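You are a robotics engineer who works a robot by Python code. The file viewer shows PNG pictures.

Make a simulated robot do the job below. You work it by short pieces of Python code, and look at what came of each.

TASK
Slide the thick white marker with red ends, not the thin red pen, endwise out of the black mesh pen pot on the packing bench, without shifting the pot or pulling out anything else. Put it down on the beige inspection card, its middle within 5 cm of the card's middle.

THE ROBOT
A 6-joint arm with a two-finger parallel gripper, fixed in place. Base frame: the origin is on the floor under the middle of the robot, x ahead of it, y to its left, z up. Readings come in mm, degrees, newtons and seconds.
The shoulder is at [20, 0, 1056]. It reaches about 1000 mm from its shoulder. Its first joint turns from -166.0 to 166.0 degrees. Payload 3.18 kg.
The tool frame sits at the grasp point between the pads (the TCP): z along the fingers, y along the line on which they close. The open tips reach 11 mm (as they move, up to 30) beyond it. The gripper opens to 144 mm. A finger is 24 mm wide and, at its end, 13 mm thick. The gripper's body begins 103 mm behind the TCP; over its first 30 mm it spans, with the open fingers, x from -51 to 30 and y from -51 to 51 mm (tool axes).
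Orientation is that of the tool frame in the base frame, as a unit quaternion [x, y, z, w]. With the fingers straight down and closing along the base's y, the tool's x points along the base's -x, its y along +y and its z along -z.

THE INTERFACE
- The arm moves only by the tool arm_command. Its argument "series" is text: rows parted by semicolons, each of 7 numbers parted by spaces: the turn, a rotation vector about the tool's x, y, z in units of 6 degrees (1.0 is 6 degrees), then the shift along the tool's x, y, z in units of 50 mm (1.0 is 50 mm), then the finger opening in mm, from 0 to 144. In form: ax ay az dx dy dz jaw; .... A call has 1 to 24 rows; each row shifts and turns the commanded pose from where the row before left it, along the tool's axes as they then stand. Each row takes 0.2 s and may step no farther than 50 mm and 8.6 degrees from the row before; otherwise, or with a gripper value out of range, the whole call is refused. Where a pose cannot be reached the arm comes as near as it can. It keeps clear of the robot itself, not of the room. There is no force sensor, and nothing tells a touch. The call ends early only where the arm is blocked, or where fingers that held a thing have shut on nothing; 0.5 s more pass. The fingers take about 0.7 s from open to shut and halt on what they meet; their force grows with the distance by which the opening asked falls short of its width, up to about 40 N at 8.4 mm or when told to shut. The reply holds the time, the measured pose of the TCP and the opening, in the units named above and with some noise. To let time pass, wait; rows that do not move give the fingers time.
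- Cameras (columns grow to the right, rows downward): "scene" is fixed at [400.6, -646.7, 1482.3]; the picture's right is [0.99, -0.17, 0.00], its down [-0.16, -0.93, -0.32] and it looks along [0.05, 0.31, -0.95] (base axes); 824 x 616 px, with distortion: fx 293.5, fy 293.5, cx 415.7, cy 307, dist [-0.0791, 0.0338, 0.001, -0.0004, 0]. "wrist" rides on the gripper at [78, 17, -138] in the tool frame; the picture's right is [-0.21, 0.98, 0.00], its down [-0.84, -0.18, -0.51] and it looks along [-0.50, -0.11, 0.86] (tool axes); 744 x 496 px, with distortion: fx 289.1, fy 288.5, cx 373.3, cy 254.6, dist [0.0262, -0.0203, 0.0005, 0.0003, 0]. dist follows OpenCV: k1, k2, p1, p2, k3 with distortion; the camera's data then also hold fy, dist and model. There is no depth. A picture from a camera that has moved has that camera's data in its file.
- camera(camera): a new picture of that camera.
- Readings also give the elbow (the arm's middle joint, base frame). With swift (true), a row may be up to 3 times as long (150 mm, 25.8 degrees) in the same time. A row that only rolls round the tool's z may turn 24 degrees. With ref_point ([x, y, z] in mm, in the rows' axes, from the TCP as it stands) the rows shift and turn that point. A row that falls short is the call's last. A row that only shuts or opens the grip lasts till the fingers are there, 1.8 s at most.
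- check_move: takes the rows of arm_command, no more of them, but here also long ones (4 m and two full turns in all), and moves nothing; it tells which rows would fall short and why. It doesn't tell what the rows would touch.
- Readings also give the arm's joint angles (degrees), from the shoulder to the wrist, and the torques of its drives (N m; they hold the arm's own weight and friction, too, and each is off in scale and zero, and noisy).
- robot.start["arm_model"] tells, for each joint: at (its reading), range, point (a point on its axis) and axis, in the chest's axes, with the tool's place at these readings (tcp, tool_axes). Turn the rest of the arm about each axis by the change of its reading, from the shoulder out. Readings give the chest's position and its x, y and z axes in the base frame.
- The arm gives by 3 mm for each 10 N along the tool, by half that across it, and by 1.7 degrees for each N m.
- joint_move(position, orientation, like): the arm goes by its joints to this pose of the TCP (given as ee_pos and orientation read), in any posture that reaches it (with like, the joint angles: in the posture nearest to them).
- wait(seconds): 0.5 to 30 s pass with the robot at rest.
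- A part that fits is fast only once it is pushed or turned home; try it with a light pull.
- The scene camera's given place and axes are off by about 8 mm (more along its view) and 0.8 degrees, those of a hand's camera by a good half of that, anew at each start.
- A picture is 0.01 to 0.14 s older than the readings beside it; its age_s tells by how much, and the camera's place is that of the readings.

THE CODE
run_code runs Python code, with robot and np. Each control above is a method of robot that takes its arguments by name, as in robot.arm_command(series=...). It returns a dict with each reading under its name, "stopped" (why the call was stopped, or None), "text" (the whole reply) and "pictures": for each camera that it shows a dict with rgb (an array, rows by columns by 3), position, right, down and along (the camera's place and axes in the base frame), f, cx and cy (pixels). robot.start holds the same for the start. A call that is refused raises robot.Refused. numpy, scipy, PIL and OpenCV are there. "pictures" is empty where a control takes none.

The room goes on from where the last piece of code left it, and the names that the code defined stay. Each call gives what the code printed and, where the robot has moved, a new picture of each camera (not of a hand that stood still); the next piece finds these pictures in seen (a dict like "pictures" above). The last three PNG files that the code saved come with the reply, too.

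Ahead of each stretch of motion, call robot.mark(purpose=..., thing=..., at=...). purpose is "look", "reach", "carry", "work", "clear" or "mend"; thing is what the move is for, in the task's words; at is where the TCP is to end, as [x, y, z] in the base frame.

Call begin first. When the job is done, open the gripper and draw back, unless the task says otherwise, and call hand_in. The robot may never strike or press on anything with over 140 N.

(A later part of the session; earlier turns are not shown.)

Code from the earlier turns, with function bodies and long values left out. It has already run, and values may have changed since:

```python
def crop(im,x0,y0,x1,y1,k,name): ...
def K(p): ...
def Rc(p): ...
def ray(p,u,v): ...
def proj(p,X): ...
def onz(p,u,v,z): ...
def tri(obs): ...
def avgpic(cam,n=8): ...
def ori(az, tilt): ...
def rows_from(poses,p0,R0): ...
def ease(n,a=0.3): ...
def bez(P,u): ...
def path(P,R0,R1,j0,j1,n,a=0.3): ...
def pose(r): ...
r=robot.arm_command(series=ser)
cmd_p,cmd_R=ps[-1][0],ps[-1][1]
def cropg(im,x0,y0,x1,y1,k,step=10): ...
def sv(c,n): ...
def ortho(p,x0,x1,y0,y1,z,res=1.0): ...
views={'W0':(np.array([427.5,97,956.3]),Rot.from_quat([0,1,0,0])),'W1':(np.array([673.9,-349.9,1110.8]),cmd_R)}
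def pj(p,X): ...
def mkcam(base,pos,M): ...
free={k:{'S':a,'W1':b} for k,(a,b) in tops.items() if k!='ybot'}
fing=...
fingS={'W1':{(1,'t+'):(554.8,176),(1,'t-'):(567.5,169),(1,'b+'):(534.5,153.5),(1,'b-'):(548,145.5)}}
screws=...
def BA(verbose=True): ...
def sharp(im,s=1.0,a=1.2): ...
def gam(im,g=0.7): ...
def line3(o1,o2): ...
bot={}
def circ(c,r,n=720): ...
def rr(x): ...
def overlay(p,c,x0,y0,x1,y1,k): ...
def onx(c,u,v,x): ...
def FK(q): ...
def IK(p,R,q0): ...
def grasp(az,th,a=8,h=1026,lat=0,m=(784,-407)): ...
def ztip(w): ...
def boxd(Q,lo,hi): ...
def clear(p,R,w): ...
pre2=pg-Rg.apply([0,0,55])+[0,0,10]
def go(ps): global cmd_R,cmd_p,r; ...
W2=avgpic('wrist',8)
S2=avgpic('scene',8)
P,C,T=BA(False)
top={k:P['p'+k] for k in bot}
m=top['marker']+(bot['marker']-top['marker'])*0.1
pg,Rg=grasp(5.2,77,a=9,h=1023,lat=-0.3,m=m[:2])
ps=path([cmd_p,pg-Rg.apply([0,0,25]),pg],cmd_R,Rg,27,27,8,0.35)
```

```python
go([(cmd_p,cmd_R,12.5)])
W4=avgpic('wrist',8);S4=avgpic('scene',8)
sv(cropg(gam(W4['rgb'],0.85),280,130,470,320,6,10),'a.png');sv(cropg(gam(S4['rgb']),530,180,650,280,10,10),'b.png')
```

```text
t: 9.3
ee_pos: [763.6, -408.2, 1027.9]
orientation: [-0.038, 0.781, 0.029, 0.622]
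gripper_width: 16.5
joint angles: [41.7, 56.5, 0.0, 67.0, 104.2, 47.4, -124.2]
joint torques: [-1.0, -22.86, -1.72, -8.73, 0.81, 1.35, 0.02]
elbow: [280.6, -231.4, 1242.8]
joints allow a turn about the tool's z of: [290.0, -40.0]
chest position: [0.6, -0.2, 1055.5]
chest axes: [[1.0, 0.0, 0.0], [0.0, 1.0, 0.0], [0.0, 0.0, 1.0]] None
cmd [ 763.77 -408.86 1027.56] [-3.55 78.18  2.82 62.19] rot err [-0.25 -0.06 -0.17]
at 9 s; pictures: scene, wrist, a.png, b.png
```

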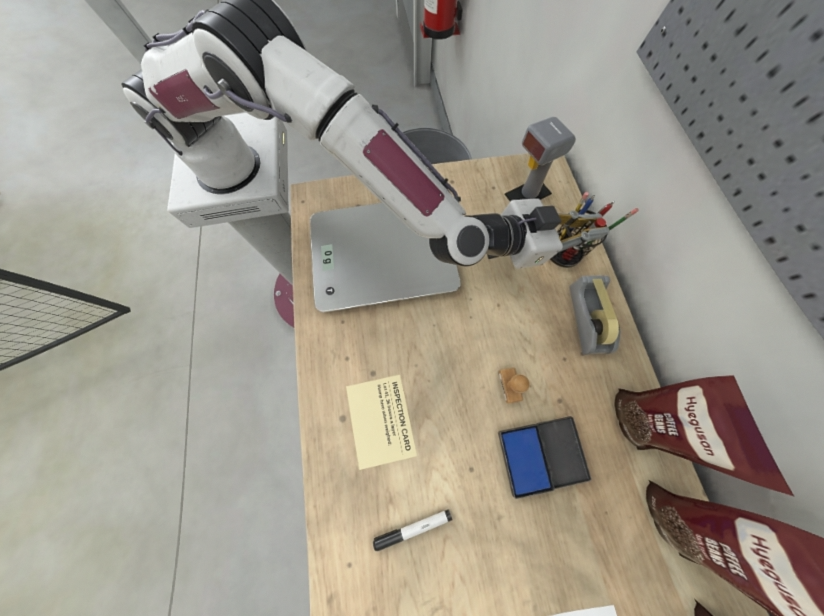

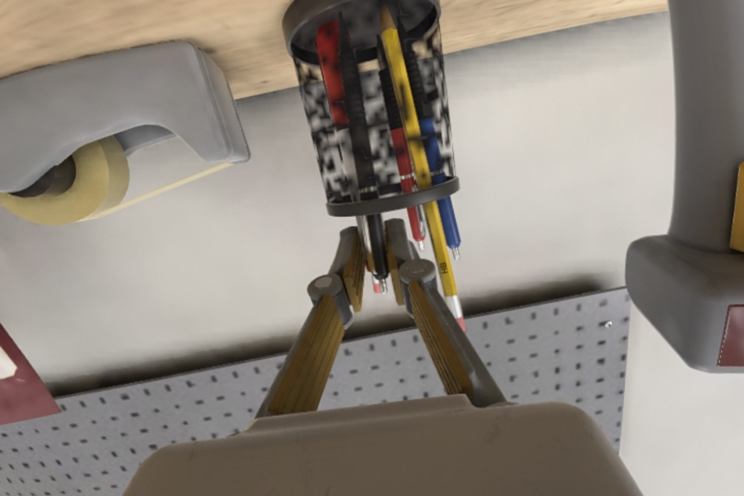

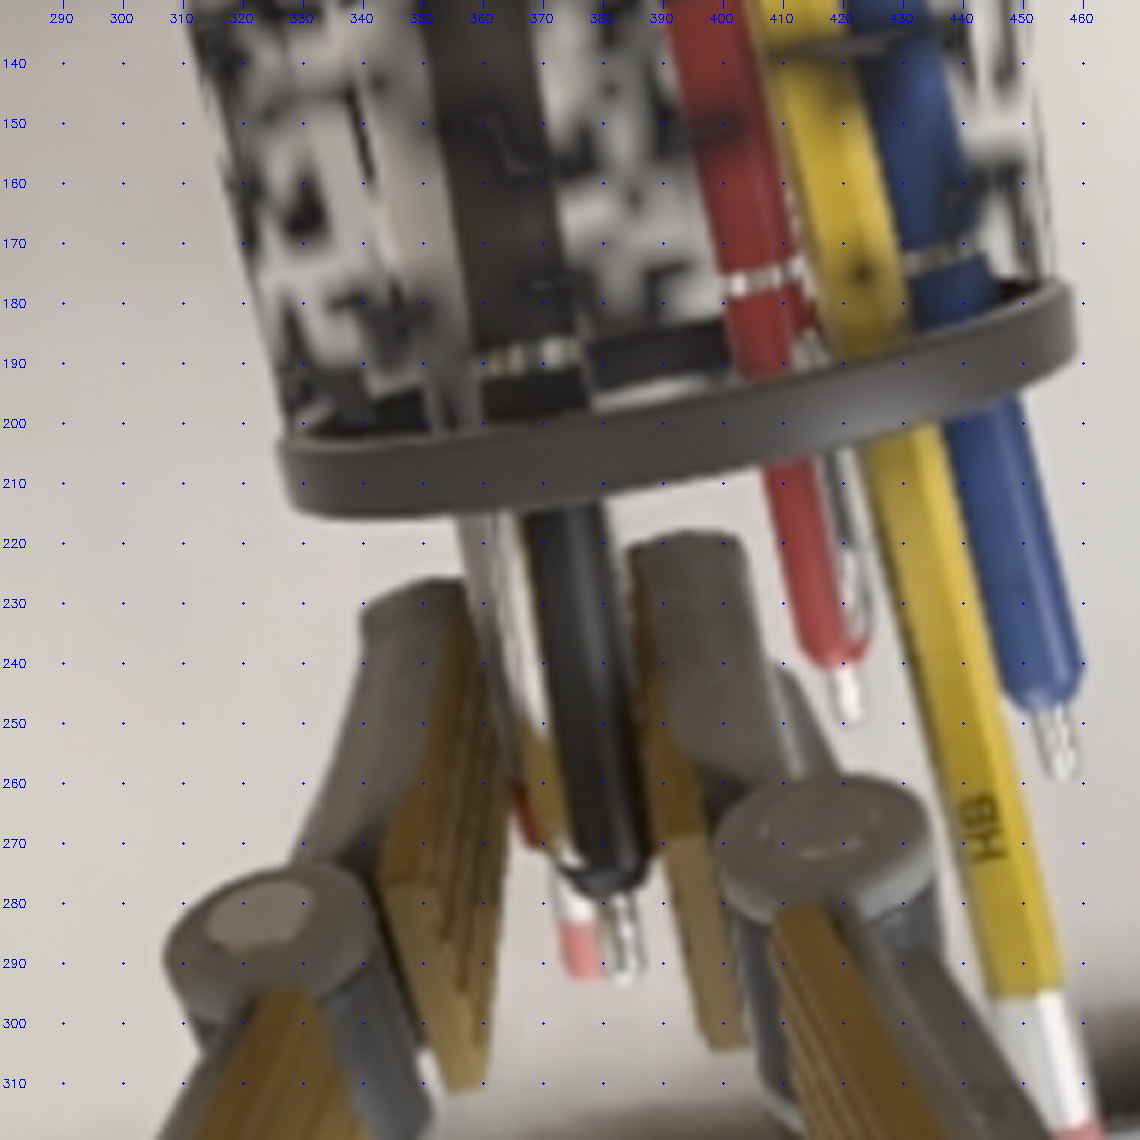

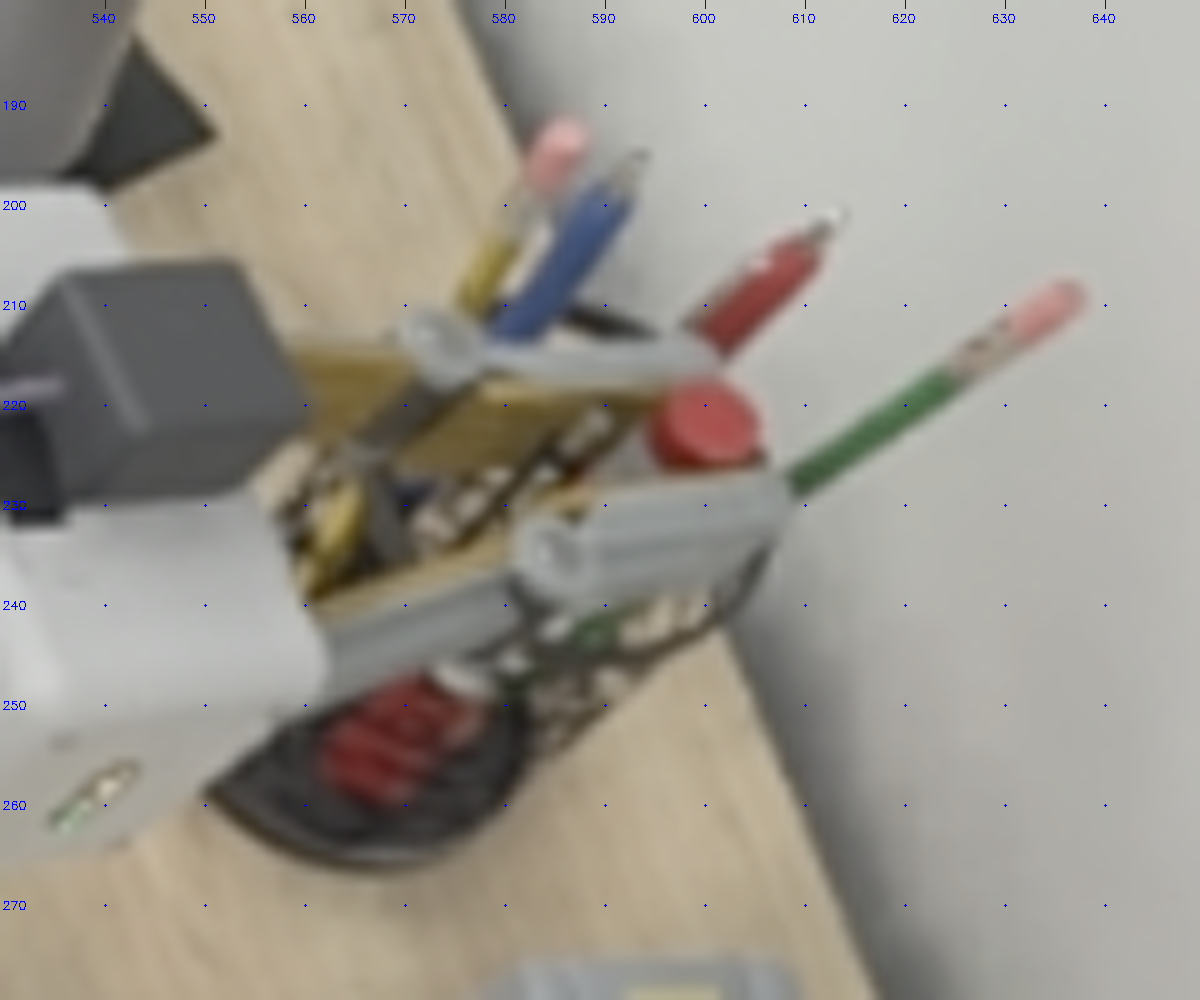

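```python
robot.mark(purpose='work',thing='thick white marker with red ends',at=[764,-409,1192])
go(path([cmd_p,cmd_p+[0,0,40]],cmd_R,cmd_R,12.5,12.5,5,0.35))
W5=avgpic('wrist',6);S5=avgpic('scene',6)
sv(cropg(gam(W5['rgb'],0.85),260,0,480,320,4,20),'a.png');sv(cropg(gam(S5['rgb']),530,180,650,280,10,10),'b.png')
```

```text
t: 10.9
ee_pos: [764.3, -407.4, 1068.2]
orientation: [-0.038, 0.782, 0.029, 0.622]
gripper_width: 16.5
joint angles: [41.6, 53.5, 0.0, 66.1, 100.6, 46.5, -118.8]
joint torques: [-0.81, -22.6, -1.82, -8.48, 0.93, 1.34, -0.02]
elbow: [275.2, -227.2, 1261.2]
joints allow a turn about the tool's z of: [290.0, -50.0]
chest position: [0.6, -0.2, 1055.5]
chest axes: [[1.0, 0.0, 0.0], [0.0, 1.0, 0.0], [0.0, 0.0, 1.0]] None
cmd [ 763.77 -408.86 1067.56] [-3.55 78.18  2.82 62.19] rot err [-0.24  0.01 -0.17]
at 11 s; pictures: scene, wrist, a.png, b.png
```

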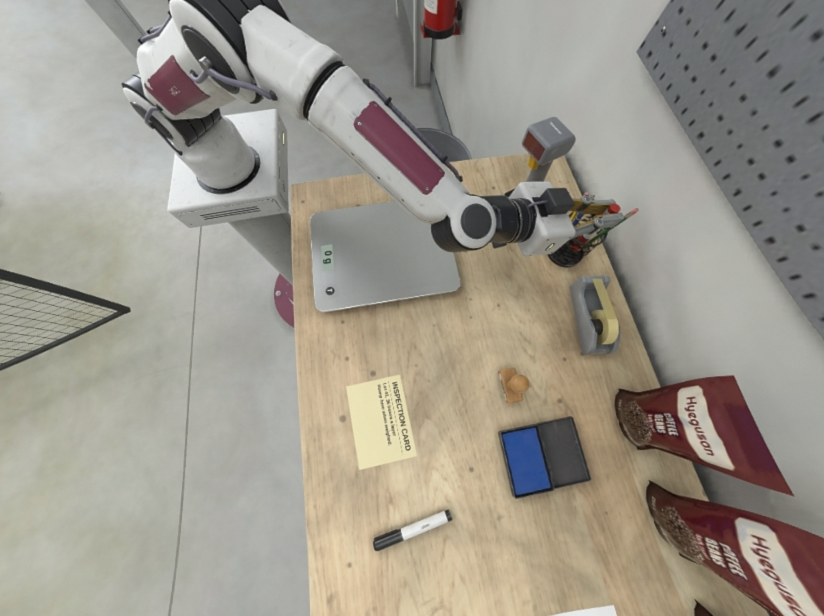

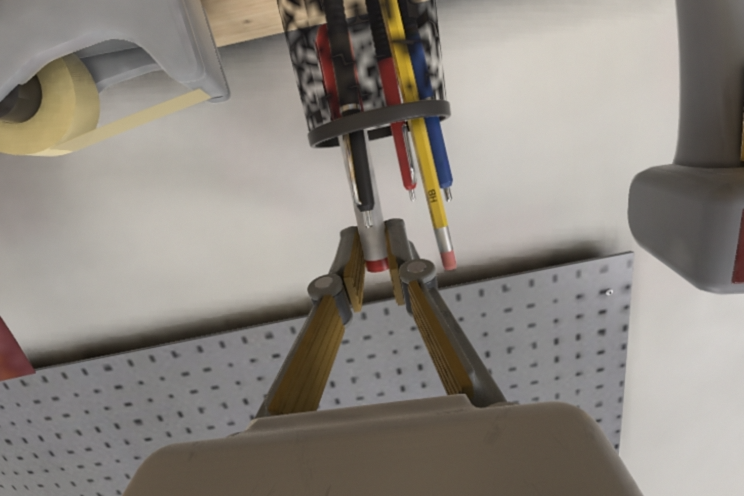

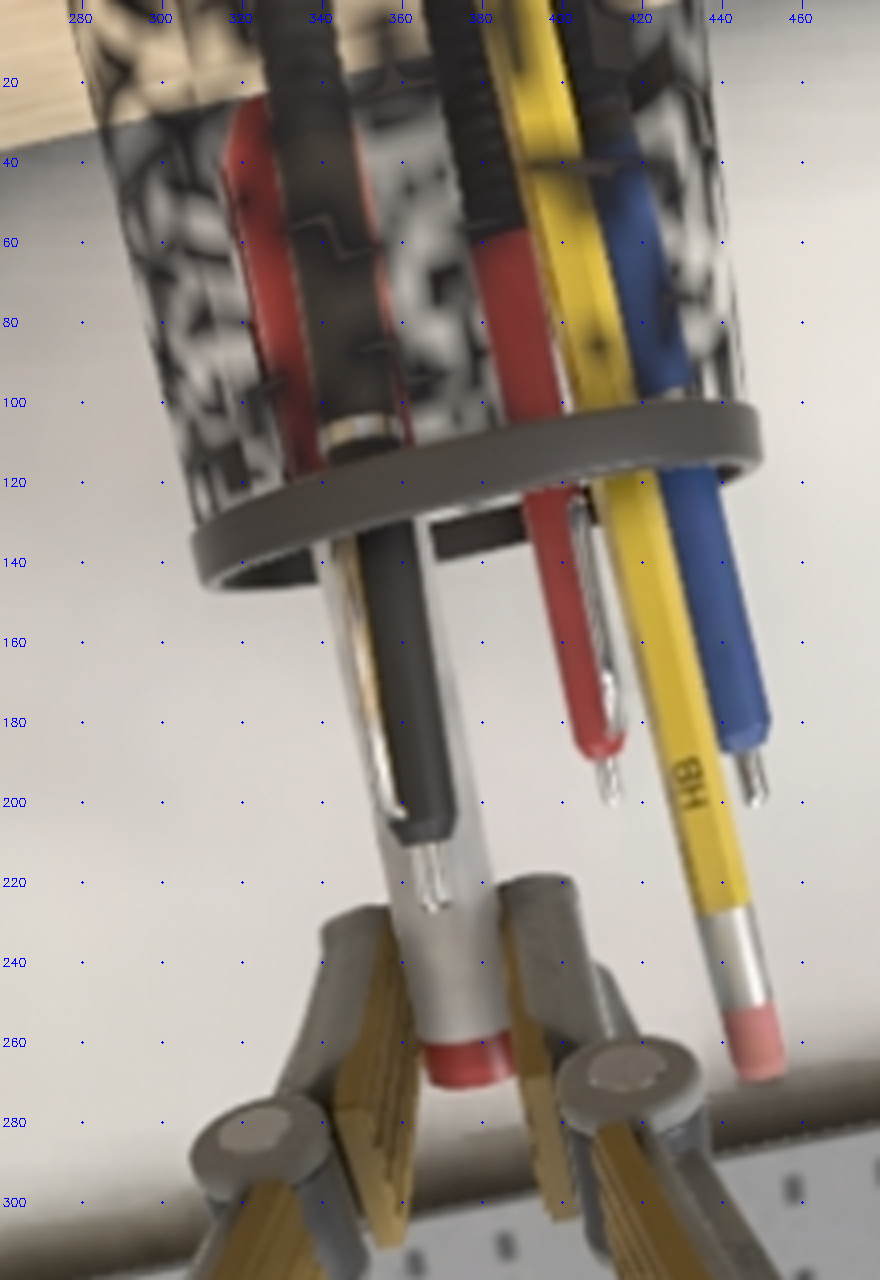

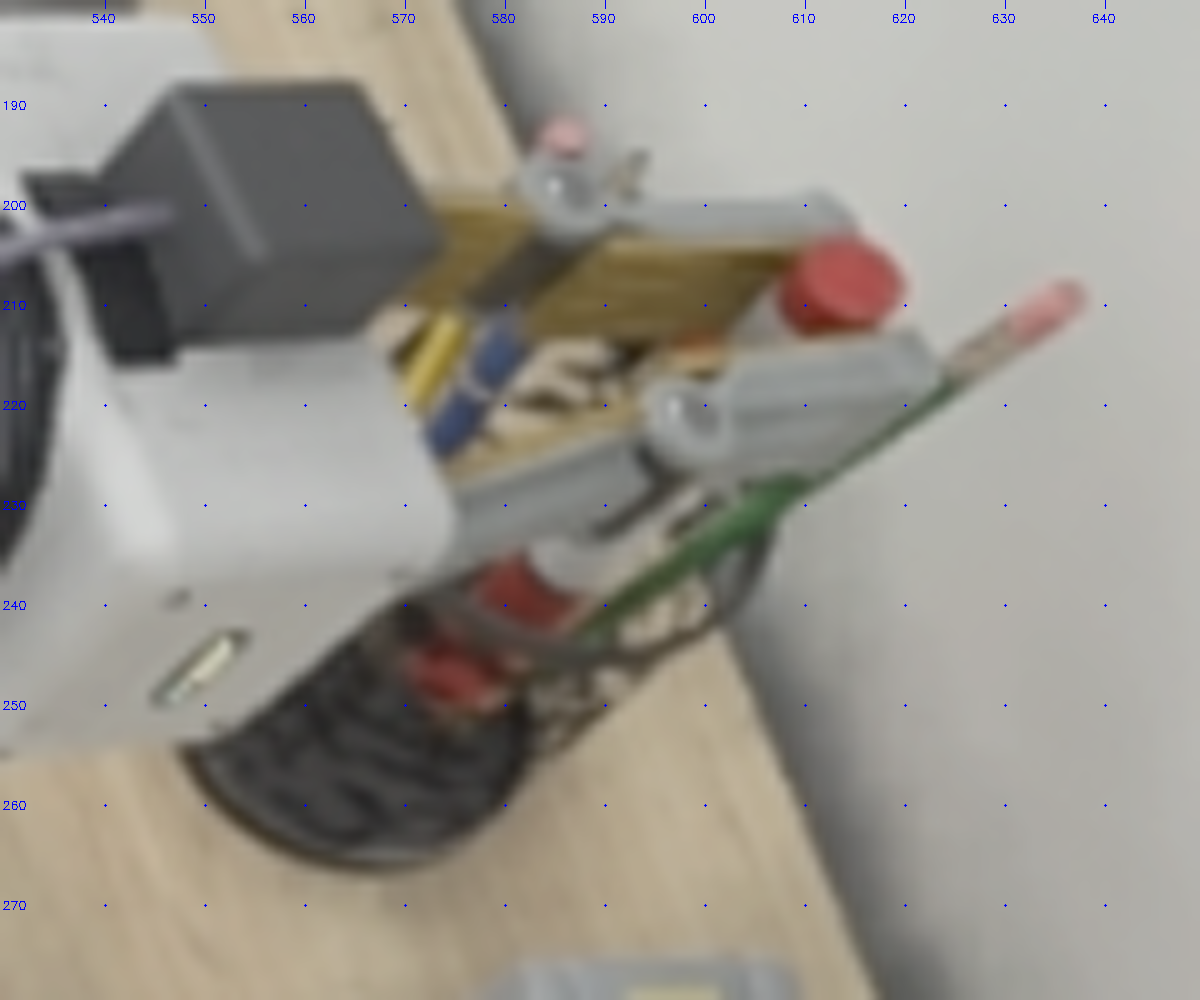

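```python
mt=Rg.inv().apply(top['marker']-pg);mb=Rg.inv().apply(bot['marker']-pg-[0,0,1]);mt[1]=0;mb[1]=0;mm=(mt+mb)/2
print(mt,mb,np.degrees(np.arctan2((mb-mt)[2],(mb-mt)[0])))
cc=np.array([onz(C['S'],*uv,899) for uv in [(346.5,386),(400,375),(416.5,456),(359.5,469.5)]]);card=cc.mean(0);print(cc,card)
azm=-87;Rp=ori(azm+180,-13.2)
pp=np.r_[card[:2],899+11.5]-Rp.apply(mm);print('place',pp,pp+Rp.apply(mt),pp+Rp.apply(mb),pp+Rp.apply([-12,0,29.5]))
plift=pg+[0,0,165];ppre=pp+[0,0,45]
qa,_=IK(plift,Rg,r['joint angles']);qb,_=IK(ppre,Rp,[60,45,0,70,-8,50,-150]);print(qa,qb)
carry=[]
for u in ease(20,0.3):
    q=qa+(qb-qa)*u;p,R,pts=FK(q);carry.append((p,R,12.5));print(p,'capend',p+R.apply(mb),'wrist',pts[5],'cam',p+R.apply([105,20,-150]))
print('cart')
q=qa
carry2=path([plift,[640,-500,1185],[370,-610,1100],ppre],Rg,Rp,12.5,12.5,22,0.25)
for p,R,_ in carry2:
    q,e=IK(p,R,q);print(p,q,round(e,1),'capend',p+R.apply(mb),FK(q)[2][5])
print(np.degrees((Rg.inv()*Rp).magnitude()))
```

```text
[-14.22   0.    16.79] [116.82   0.    48.98] 13.803479240354173
[[ 282.53 -601.08  899.  ]
 [ 385.97 -597.22  899.  ]
 [ 393.2  -743.41  899.  ]
 [ 289.97 -748.92  899.  ]] [ 337.92 -672.66  899.  ]
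place [ 334.91 -615.28  930.8 ] [ 334.38 -605.29  911.21] [ 341.45 -740.03  909.79] [ 334.65 -610.34  899.34]
[ 41.7   46.98   0.    56.89  85.27  45.56 -96.79] [  60.7    44.91    0.     63.9    -6.75   59.49 -150.87]
[ 762.68 -409.54 1191.  ] capend [ 783.43 -408.74 1066.04] wrist [ 504.92 -433.1  1252.3 ] cam [ 591.45 -406.08 1123.22]
[ 759.61 -411.47 1186.68] capend [ 778.68 -413.81 1061.48] wrist [ 502.86 -435.14 1252.07] cam [ 587.47 -410.94 1121.16]
[ 752.9  -415.64 1177.58] capend [ 768.48 -424.57 1052.19] wrist [ 498.51 -439.4  1251.57] cam [ 579.   -421.19 1117.15]
[ 741.42 -422.7  1162.92] capend [ 751.51 -442.05 1038.15] wrist [ 491.44 -446.13 1250.77] cam [ 565.17 -437.67 1111.58]
[ 724.8  -432.7  1143.51] capend [ 727.96 -465.51 1021.2 ] wrist [ 481.93 -454.88 1249.71] cam [ 546.49 -459.45 1105.87]
[ 703.83 -444.99 1121.62] capend [ 699.8  -492.41 1004.23] wrist [ 470.86 -464.6  1248.5 ] cam [ 524.93 -483.97 1101.59]
[ 680.18 -458.42 1099.84] capend [ 669.88 -519.71  989.47] wrist [ 459.33 -474.25 1247.27] cam [ 502.89 -508.37 1099.56]
[ 654.29 -472.64 1078.97] capend [ 639.02 -546.55  977.24] wrist [ 447.59 -483.6  1246.03] cam [ 481.13 -531.88 1099.66]
[ 626.22 -487.51 1059.29] capend [ 607.44 -572.67  967.41] wrist [ 435.65 -492.66 1244.8 ] cam [ 459.86 -554.28 1101.63]
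[ 596.04 -502.92 1041.12] capend [ 575.35 -597.85  959.84] wrist [ 423.5  -501.4  1243.56] cam [ 439.3  -575.41 1105.17]
[ 563.87 -518.71 1024.71] capend [ 542.9  -621.93  954.34] wrist [ 411.16 -509.84 1242.33] cam [ 419.58 -595.16 1109.92]
[ 529.88 -534.75 1010.33] capend [ 510.24 -644.77  950.71] wrist [ 398.64 -517.97 1241.1 ] cam [ 400.8  -613.44 1115.55]
[ 494.25 -550.87  998.21] capend [ 477.45 -666.26  948.75] wrist [ 385.95 -525.78 1239.86] cam [ 383.   -630.22 1121.7 ]
[ 457.22 -566.92  988.54] capend [ 444.61 -686.35  948.28] wrist [ 373.09 -533.26 1238.63] cam [ 366.15 -645.51 1128.03]
[ 419.89 -582.42  981.63] capend [ 412.46 -704.62  949.1 ] wrist [ 360.35 -540.27 1237.43] cam [ 350.54 -659.04 1134.09]
[ 386.53 -595.71  977.73] capend [ 384.33 -719.45  950.75] wrist [ 349.1  -546.14 1236.38] cam [ 337.5  -669.76 1139.09]
[ 361.11 -605.5   976.16] capend [ 363.14 -729.93  952.53] wrist [ 340.55 -550.41 1235.58] cam [ 327.99 -677.18 1142.57]
[ 345.2  -611.47  975.79] capend [ 349.96 -736.14  953.85] wrist [ 335.2  -552.99 1235.09] cam [ 322.2  -681.52 1144.58]
[ 337.65 -614.28  975.78] capend [ 343.71 -739.    954.53] wrist [ 332.66 -554.19 1234.86] cam [ 319.47 -683.5  1145.49]
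[ 334.91 -615.28  975.8 ] capend [ 341.45 -740.03  954.79] wrist [ 331.74 -554.63 1234.77] cam [ 318.49 -684.21 1145.81]
cart
[ 762.14 -410.06 1192.45] [ 41.92  47.06   0.    56.52  84.49  45.98 -96.44] 0.0 capend [ 782.87 -408.71 1067.5 ] [ 504.44 -434.56 1253.68]
[ 757.2  -413.62 1192.1 ] [ 42.55  47.31   0.    55.39  82.24  47.25 -95.46] 0.0 capend [ 776.12 -414.06 1066.85] [ 500.82 -440.99 1257.48]
[ 746.33 -421.18 1191.08] [ 43.87  47.9    0.    52.91  77.83  50.07 -93.72] 0.0 capend [ 761.49 -425.5  1065.4 ] [ 493.06 -454.31 1265.33]
[ 728.1  -433.18 1188.81] [ 45.88  49.02   0.    48.72  71.68  54.82 -91.73] 0.0 capend [ 737.6  -443.85 1062.95] [ 480.63 -474.49 1277.15]
[ 703.03 -448.62 1184.72] [ 48.32  50.86   0.    42.75  64.98  61.33 -90.27] 0.0 capend [ 705.79 -467.79 1059.54] [ 464.5  -498.78 1291.21]
[ 674.   -465.38 1178.81] [ 50.8   53.52   0.    35.12  58.82  68.88 -89.61] 0.0 capend [ 670.17 -494.14 1055.51] [ 446.99 -522.95 1304.93]
[ 643.4  -482.07 1171.4 ] [ 53.08  57.58   0.    24.77  53.43  77.36 -89.06] 0.0 capend [ 633.82 -520.67 1051.14] [ 429.68 -544.69 1316.86]
[ 611.8  -498.46 1162.55] [ 55.16  62.88   0.    12.06  49.06  86.16 -88.79] 2.1 capend [ 597.4  -547.02 1046.45] [ 410.63 -560.43 1325.16]
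[ 579.7  -514.41 1152.31] [ 57.03  62.44   0.    12.05  45.35  89.84 -94.47] 5.5 capend [ 561.5  -572.86 1041.42] [ 390.91 -571.15 1330.42]
[ 547.58 -529.76 1140.73] [  58.69   62.12    0.     12.05   41.22   93.03 -100.5 ] 7.8 capend [ 526.64 -597.89 1036.02] [ 373.44 -580.32 1334.17]
[ 515.92 -544.34 1127.85] [  60.1    61.96    0.     12.05   36.68   95.68 -106.85] 8.7 capend [ 493.35 -621.81 1030.2 ] [ 358.68 -588.1  1336.15]
[ 485.21 -558.01 1113.73] [  61.24   61.97    0.     12.05   31.78   97.74 -113.4 ] 8.1 capend [ 462.16 -644.31 1023.91] [ 346.98 -594.73 1336.05]
[ 455.94 -570.6  1098.41] [  62.09   62.18    0.     12.05   26.63   99.2  -120.03] 6.1 capend [ 433.54 -665.1  1017.08] [ 338.55 -600.45 1333.52]
[ 428.58 -581.96 1081.94] [  62.67   62.62    0.     12.05   21.33  100.05 -126.59] 3.0 capend [ 407.97 -683.89 1009.61] [ 333.47 -605.5  1328.29]
[ 403.64 -591.94 1064.37] [  62.98   59.08    0.     21.14   15.85   95.35 -134.26] 0.0 capend [ 385.92 -700.42 1001.43] [ 330.61 -608.02 1319.65]
[ 381.58 -600.36 1045.76] [  63.03   53.43    0.     35.11   10.76   86.18 -141.15] 0.0 capend [ 367.82 -714.44  992.44] [ 326.35 -601.1  1305.96]
[ 362.96 -607.06 1026.21] [  62.77   49.97    0.     44.87    5.9    78.31 -145.98] 0.0 capend [ 354.15 -725.65  982.57] [ 324.59 -591.01 1288.93]
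[ 349.18 -611.6  1007.36] [  62.23   47.56    0.     52.74    1.34   71.07 -149.03] 0.0 capend [ 345.74 -733.36  972.6 ] [ 325.34 -578.97 1270.27]
[ 340.93 -613.97  992.09] [  61.59   46.08    0.     58.41   -2.44   65.36 -150.43] 0.0 capend [ 342.18 -737.52  964.16] [ 327.65 -567.79 1253.71]
[ 336.92 -614.92  982.16] [  61.07   45.32    0.     61.82   -5.02   61.75 -150.83] 0.0 capend [ 341.37 -739.28  958.5 ] [ 329.95 -559.91 1242.32]
[ 335.38 -615.21  977.41] [  60.8    45.01    0.     63.38   -6.31   60.06 -150.87] 0.0 capend [ 341.38 -739.87  955.74] [ 331.26 -555.98 1236.7 ]
[ 334.91 -615.28  975.8 ] [  60.7    44.91    0.     63.9    -6.75   59.49 -150.87] 0.0 capend [ 341.45 -740.03  954.79] [ 331.74 -554.63 1234.77]
118.85655527780375
at 11 s; pictures: none, as the robot has not moved
```

```python
plift=pg+[0,0,160]
robot.mark(purpose='work',thing='thick white marker with red ends',at=[float(round(x)) for x in plift])
go(path([cmd_p,plift],cmd_R,cmd_R,12.5,12.5,8,0.3))
W6=avgpic('wrist',6);S6=avgpic('scene',6)
sv(cropg(gam(W6['rgb'],0.85),260,0,480,320,4,10),'a.png');sv(cropg(gam(S6['rgb']),530,130,700,280,8,10),'b.png')
```

```text
t: 12.9
ee_pos: [764.8, -408.0, 1187.8]
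orientation: [-0.038, 0.782, 0.029, 0.622]
gripper_width: 16.5
joint angles: [41.7, 47.2, 0.0, 57.4, 86.1, 45.6, -98.1]
joint torques: [-1.01, -22.22, -1.73, -9.43, 1.01, 0.48, -0.01]
elbow: [253.9, -204.9, 1293.8]
joints allow a turn about the tool's z of: [270.0, -70.0]
chest position: [0.6, -0.2, 1055.5]
chest axes: [[1.0, 0.0, 0.0], [0.0, 1.0, 0.0], [0.0, 0.0, 1.0]] None
cmd [ 763.77 -408.86 1187.56] [-3.55 78.18  2.82 62.19] rot err [-0.24  0.01 -0.17]
at 13 s; pictures: scene, wrist, a.png, b.png
```

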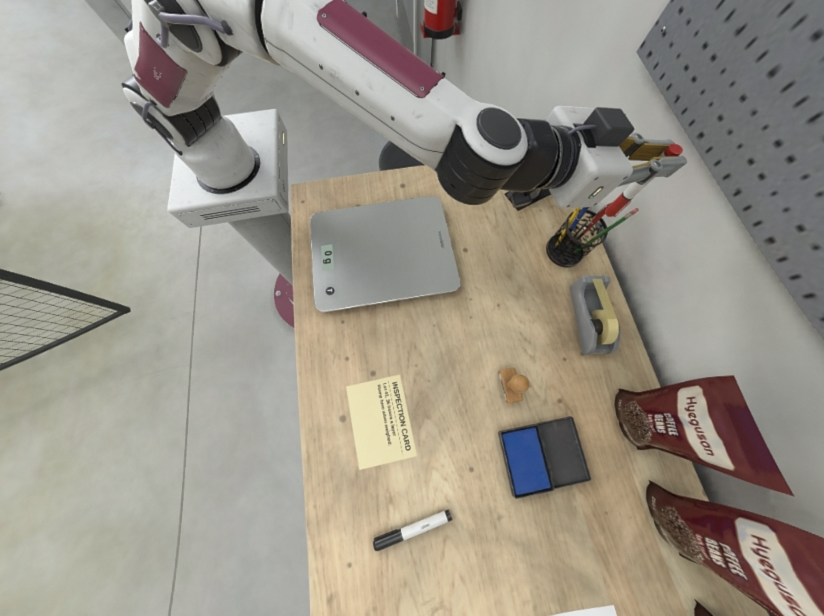

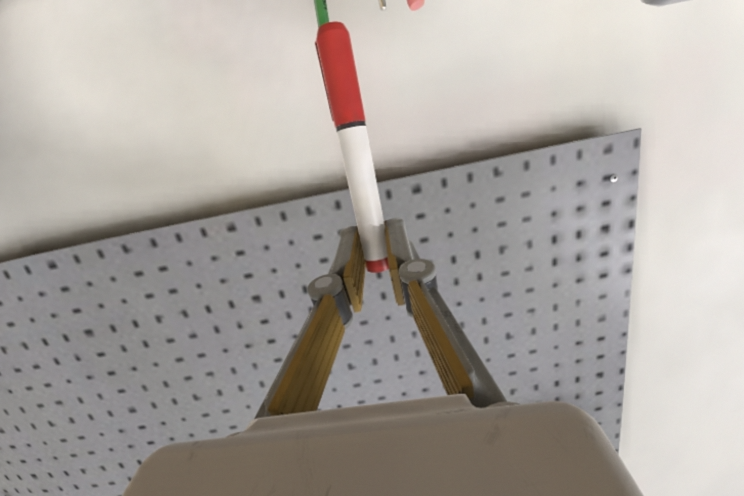

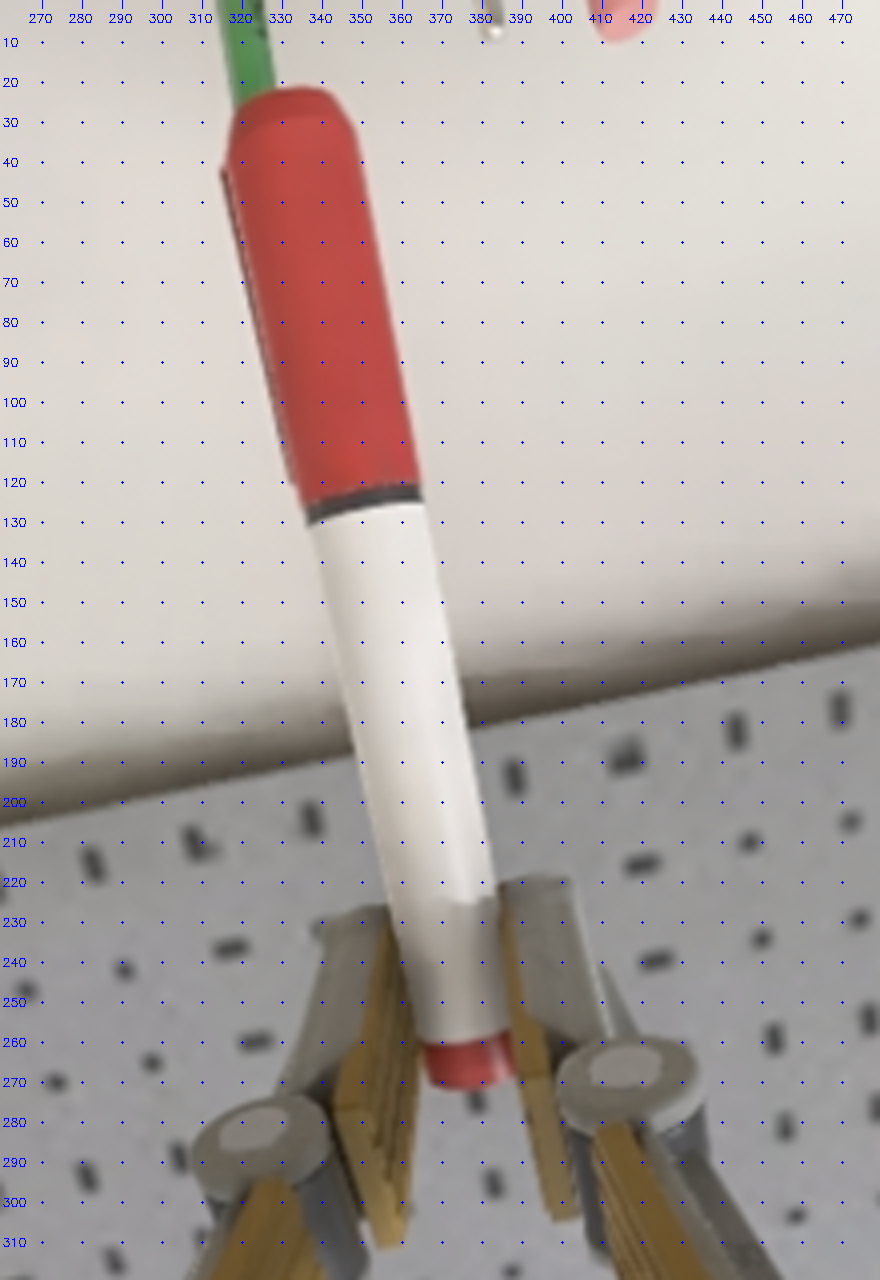

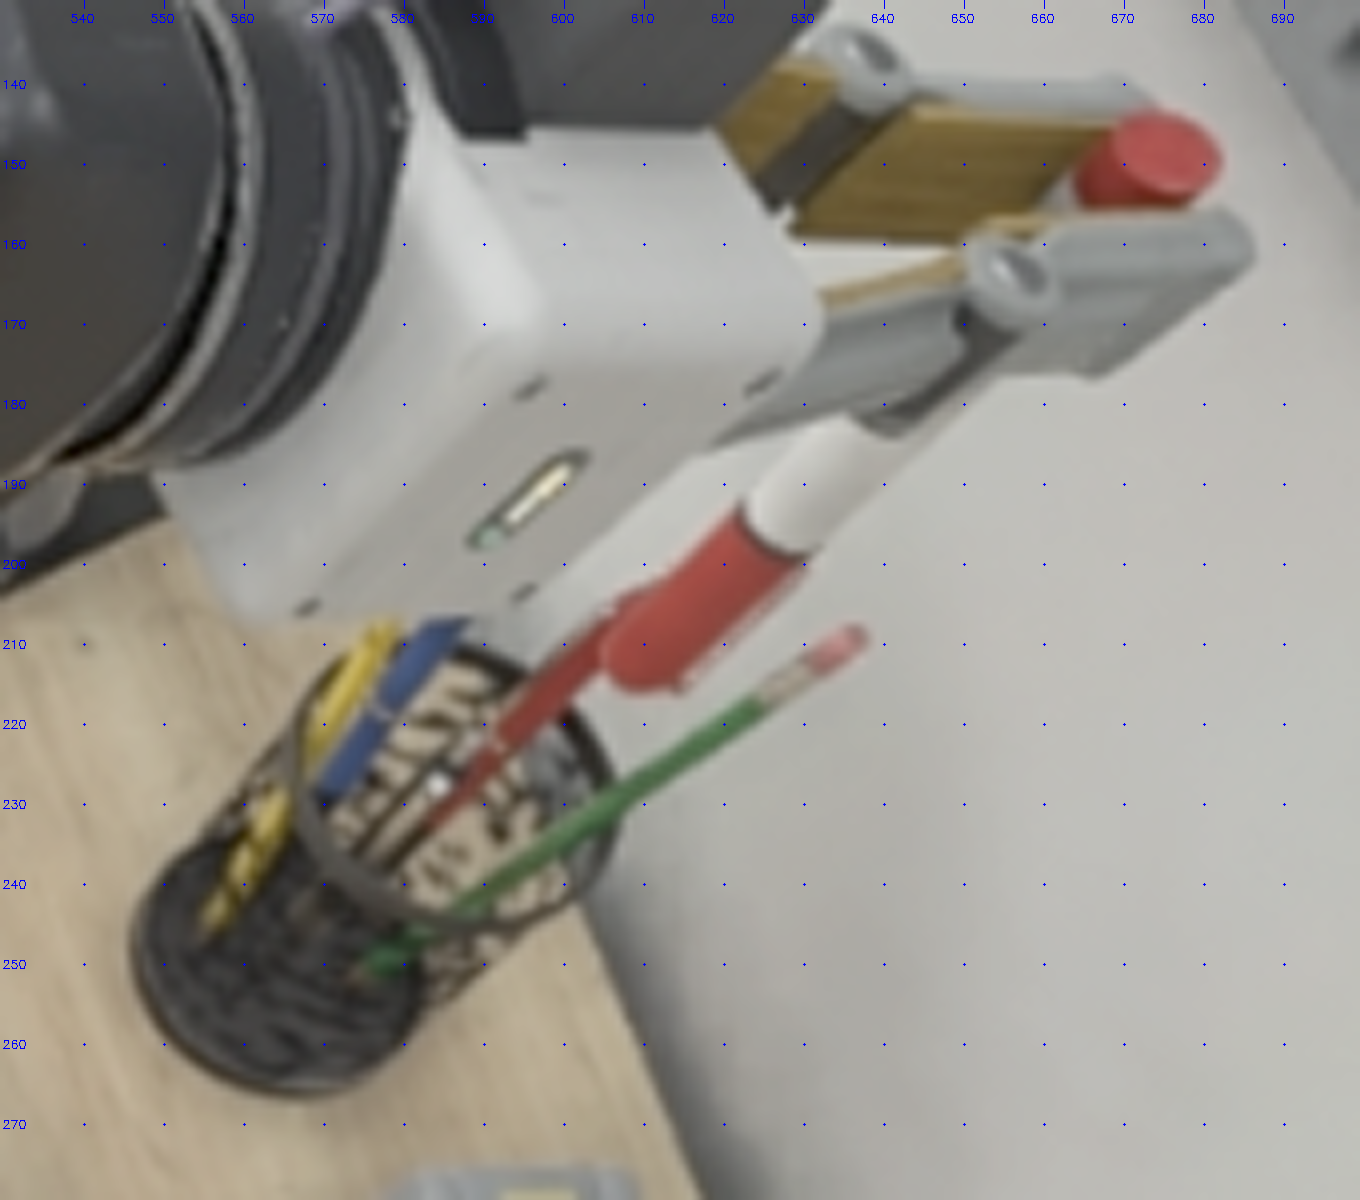

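```python
views['W6']=((cmd_p+pose(r)[0])/2,cmd_R)
free['peg']['W6']=(641,128.3);free['screw']['W6']=(614,179.5)
screws['W6']=[(567.9,205.6),(595.7,178.1),(594.8,203.7),(624.7,177.2)]
free['h_top']={'S':(675.5,148.8),'W6':(378,268.3)}
free['h_ring']={'S':(627,195.3),'W6':(350.5,128)}
free['h_cap']={'S':(609.8,211.8),'W6':(332.5,30)}
P,C,T=BA()
for k in ['h_top','h_ring','h_cap']: print(k,T['W6'][1].inv().apply(P['p'+k]-T['W6'][0]))
cc=np.array([onz(C['S'],*uv,P['z'][0]) for uv in [(346.5,386),(400,375),(416.5,456),(359.5,469.5)]]);card=cc.mean(0);print(card)
azm=-79;Rp=ori(azm+180,-14.5)
pp=np.r_[card[:2]+[-5,6],899+11.5]-Rp.apply(mm);ppre=pp+[0,0,24];print(pp)
qa,_=IK(cmd_p,cmd_R,r['joint angles']);qb,_=IK(ppre,Rp,[60,45,0,70,-8,50,-150]);print(qa,qb)
carry=[];q=qa
for u in ease(23,0.25):
    p,R,pts=FK(qa+(qb-qa)*u);p=p+[0,0,330*u*(1-u)**2];q,e=IK(p,R,q);carry.append((p,R,12.5));print(p,q,'cap',p+R.apply(mb))
carry[-1]=(ppre,Rp,12.5)
print(robot.check_move(series=rows_from(carry,cmd_p,cmd_R))['text'])
```

```text
S [ 3.68 -3.38 -9.32 -0.67 -0.09  0.22] +- [2.17 1.51 2.18 0.17 0.18 0.15]
W [ 8.61  1.8  -6.72  0.46  0.12 -0.  ] +- [0.7  0.42 1.27 0.12 0.2  0.11]
z [898.71] +- [1.4]
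pad [11.38 56.27 12.51  4.   12.82] +- [0.13 0.52 0.32 0.53 0.41]
scr [  21.06  -50.01 -158.45 -116.29] +- [0.21 0.82 1.15 1.15]
vW0 [ 0.15  0.07  0.19  0.07 -0.07 -0.02] +- [0.77 0.78 0.75 0.18 0.18 0.18]
vW1 [-0.04  0.1   0.24  0.01  0.01 -0.22] +- [0.57 0.62 0.57 0.16 0.17 0.17]
vW2 [ 0.25  0.15  0.41  0.12 -0.03  0.1 ] +- [0.62 0.61 0.65 0.17 0.2  0.19]
vW6 [-0.44 -0.27 -0.97 -0.09  0.03 -0.12] +- [0.71 0.62 0.79 0.16 0.21 0.21]
fW1 [22.87 27.93  0.77] +- [0.19 1.22 0.15]
fW0 [72.41  9.17  0.79] +- [0.4  1.19 0.18]
fW2 [14.64 27.89  0.86] +- [0.18 1.23 0.16]
pmarker [ 783.41 -406.85 1038.16] +- [1.67 0.77 0.99]
pgreen [ 824.03 -413.58 1074.11] +- [1.77 0.84 0.99]
pyellow [ 748.6  -369.55 1074.16] +- [1.72 0.88 1.03]
pred [ 817.96 -373.24 1045.36] +- [1.82 0.81 1.09]
pblue [ 785.95 -355.66 1045.3 ] +- [1.62 0.74 0.97]
ppeg [ 875.61 -153.23 1151.45] +- [2.12 1.67 1.12]
pscrew [ 875.36 -176.98 1191.42] +- [1.93 1.47 1.05]
pblack [ 757.15 -407.78 1045.21] +- [1.57 0.73 0.92]
ph_top [ 781.71 -408.17 1198.55] +- [1.61 0.76 0.96]
ph_ring [ 780.37 -407.1  1112.34] +- [2.01 0.83 1.05]
ph_cap [ 784.78 -405.78 1063.55] +- [2.49 0.88 1.51]
{'pW': array([ 2.46,  0.51, -1.49,  1.14,  0.3 , -0.01]), 'ph_ringS': array([-0.03, -2.26]), 'fW11b-': array([0.89, 2.13]), 'fW01t+': array([-0.11,  1.8 ]), 'fW01b-': array([-0.97, -1.95]), 'wW2': array([1.89, 0.57]), 'fSW21t+': array([-2.01,  0.51])} 40.62210821904469
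h_top [-15.56  -1.14  14.71]
h_ring [68.7   0.18 32.93]
h_cap [115.22   1.17  48.34]
[ 336.47 -672.84  898.71]
[ 320.42 -610.    929.49]
[ 41.7   47.12   0.    57.48  85.98  45.5  -97.8 ] [  62.19   42.61    0.     72.5    -5.34   51.12 -160.34]
[ 762.76 -409.59 1187.43] [ 41.78  47.06   0.    57.39  85.42  45.54 -97.79] cap [ 783.58 -408.66 1062.49]
[ 759.83 -411.7  1186.96] [ 42.02  46.91   0.    57.13  83.84  45.66 -97.77] cap [ 779.11 -413.67 1061.79]
[ 753.45 -416.2  1185.42] [ 42.52  46.61   0.    56.64  80.6   45.99 -97.87] cap [ 769.5  -424.25 1060.03]
[ 742.75 -423.52 1181.5 ] [ 43.32  46.19   0.    56.    75.73  46.66 -98.38] cap [ 753.73 -441.14 1056.54]
[ 727.74 -433.36 1173.95] [ 44.36  45.72   0.    55.46  69.87  47.71 -99.7 ] cap [ 732.37 -463.13 1050.91]
[ 709.63 -444.64 1162.68] [  45.52   45.27    0.     55.28   63.94   48.96 -102.01] cap [ 707.71 -487.43 1043.47]
[ 689.85 -456.34 1148.75] [  46.69   44.85    0.     55.52   58.48   50.15 -105.1 ] cap [ 682.08 -511.55 1035.01]
[ 668.61 -468.28 1132.76] [  47.86   44.48    0.     56.17   53.43   51.18 -108.81] cap [ 655.94 -535.05 1025.87]
[ 645.94 -480.38 1115.2 ] [  49.03   44.13    0.     57.14   48.65   51.97 -112.96] cap [ 629.49 -557.78 1016.28]
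[ 621.91 -492.6  1096.57] [  50.2    43.83    0.     58.38   44.05   52.52 -117.41] cap [ 602.92 -579.57 1006.46]
[ 596.59 -504.85 1077.37] [  51.37   43.57    0.     59.81   39.53   52.8  -122.03] cap [ 576.38 -600.32  996.6 ]
[ 570.06 -517.08 1058.07] [  52.54   43.37    0.     61.34   35.04   52.86 -126.7 ] cap [ 550.   -619.92  986.89]
[ 542.43 -529.23 1039.14] [  53.71   43.22    0.     62.93   30.51   52.71 -131.34] cap [ 523.89 -638.31  977.47]
[ 513.8  -541.22 1021.04] [  54.88   43.13    0.     64.52   25.91   52.43 -135.87] cap [ 498.11 -655.42  968.53]
[ 484.31 -553.02 1004.22] [  56.05   43.07    0.     66.07   21.2    52.05 -140.24] cap [ 472.7  -671.24  960.23]
[ 454.07 -564.57  989.11] [  57.22   43.04    0.     67.54   16.38   51.64 -144.42] cap [ 447.66 -685.74  952.76]
[ 423.23 -575.82  976.14] [  58.39   43.01    0.     68.92   11.43   51.28 -148.4 ] cap [ 422.97 -698.93  946.32]
[ 392.25 -586.63  965.79] [  59.54   42.96    0.     70.16    6.41   51.02 -152.16] cap [ 398.84 -710.71  941.17]
[ 364.21 -596.02  958.94] [  60.58   42.87    0.     71.16    1.84   50.92 -155.41] cap [ 377.4  -720.22  937.78]
[ 342.63 -603.01  955.42] [  61.38   42.77    0.     71.86   -1.7    50.96 -157.85] cap [ 361.07 -726.84  936.11]
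[ 329.07 -607.3   954.03] [  61.88   42.68    0.     72.26   -3.92   51.04 -159.37] cap [ 350.85 -730.7   935.51]
[ 322.66 -609.31  953.6 ] [  62.11   42.63    0.     72.43   -4.97   51.1  -160.09] cap [ 346.03 -732.46  935.35]
[ 320.42 -610.    953.49] [  62.19   42.61    0.     72.5    -5.34   51.12 -160.34] cap [ 344.34 -733.06  935.32]
every row is in reach
at 13 s; pictures: scene, wrist
```

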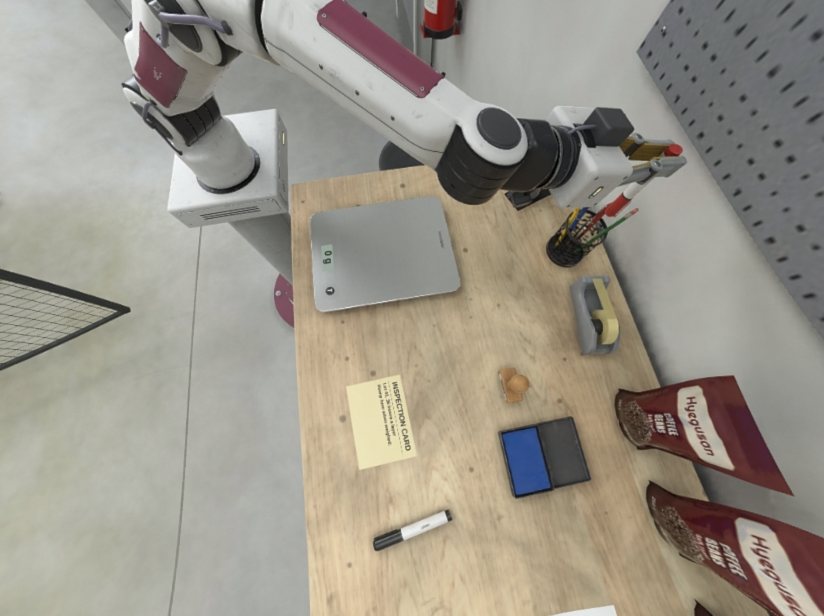

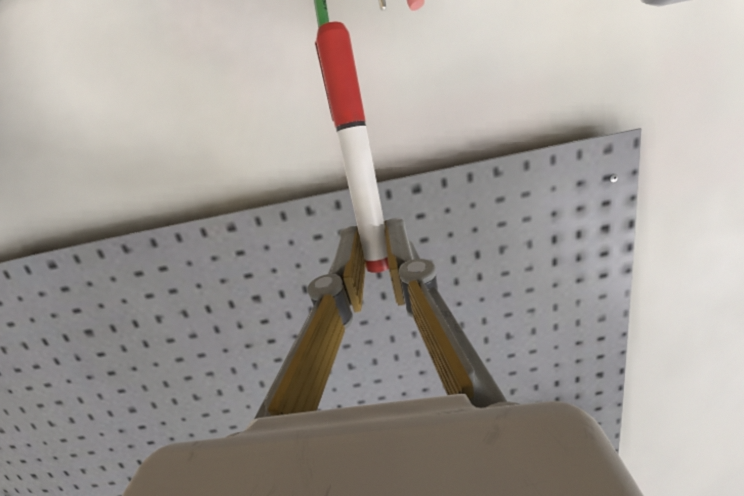

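```python
robot.mark(purpose='carry',thing='thick white marker with red ends',at=[float(round(x)) for x in pp])
go(carry)
W7=avgpic('wrist',6);S7=avgpic('scene',6)
sv(cropg(W7['rgb'],180,0,560,340,3,20),'a.png');sv(cropg(S7['rgb'],290,330,470,510,6,10),'b.png')
```

```text
t: 18.0
ee_pos: [322.2, -609.5, 954.7]
orientation: [0.765, -0.631, 0.1, 0.083]
gripper_width: 12.5
joint angles: [62.0, 42.4, 0.0, 72.9, -5.6, 50.6, -160.1]
joint torques: [-0.77, -20.06, -1.72, -8.04, 0.06, -0.52, -0.02]
elbow: [156.1, -259.5, 1321.6]
joints allow a turn about the tool's z of: [330.0, -10.0]
chest position: [0.6, -0.2, 1055.5]
chest axes: [[1.0, 0.0, 0.0], [0.0, 1.0, 0.0], [0.0, 0.0, 1.0]] None
cmd [ 320.42 -610.    953.49] [-76.55  63.1   -9.74  -8.03] rot err [-0.05  0.43  0.03]
at 18 s; pictures: scene, wrist, a.png, b.png
```

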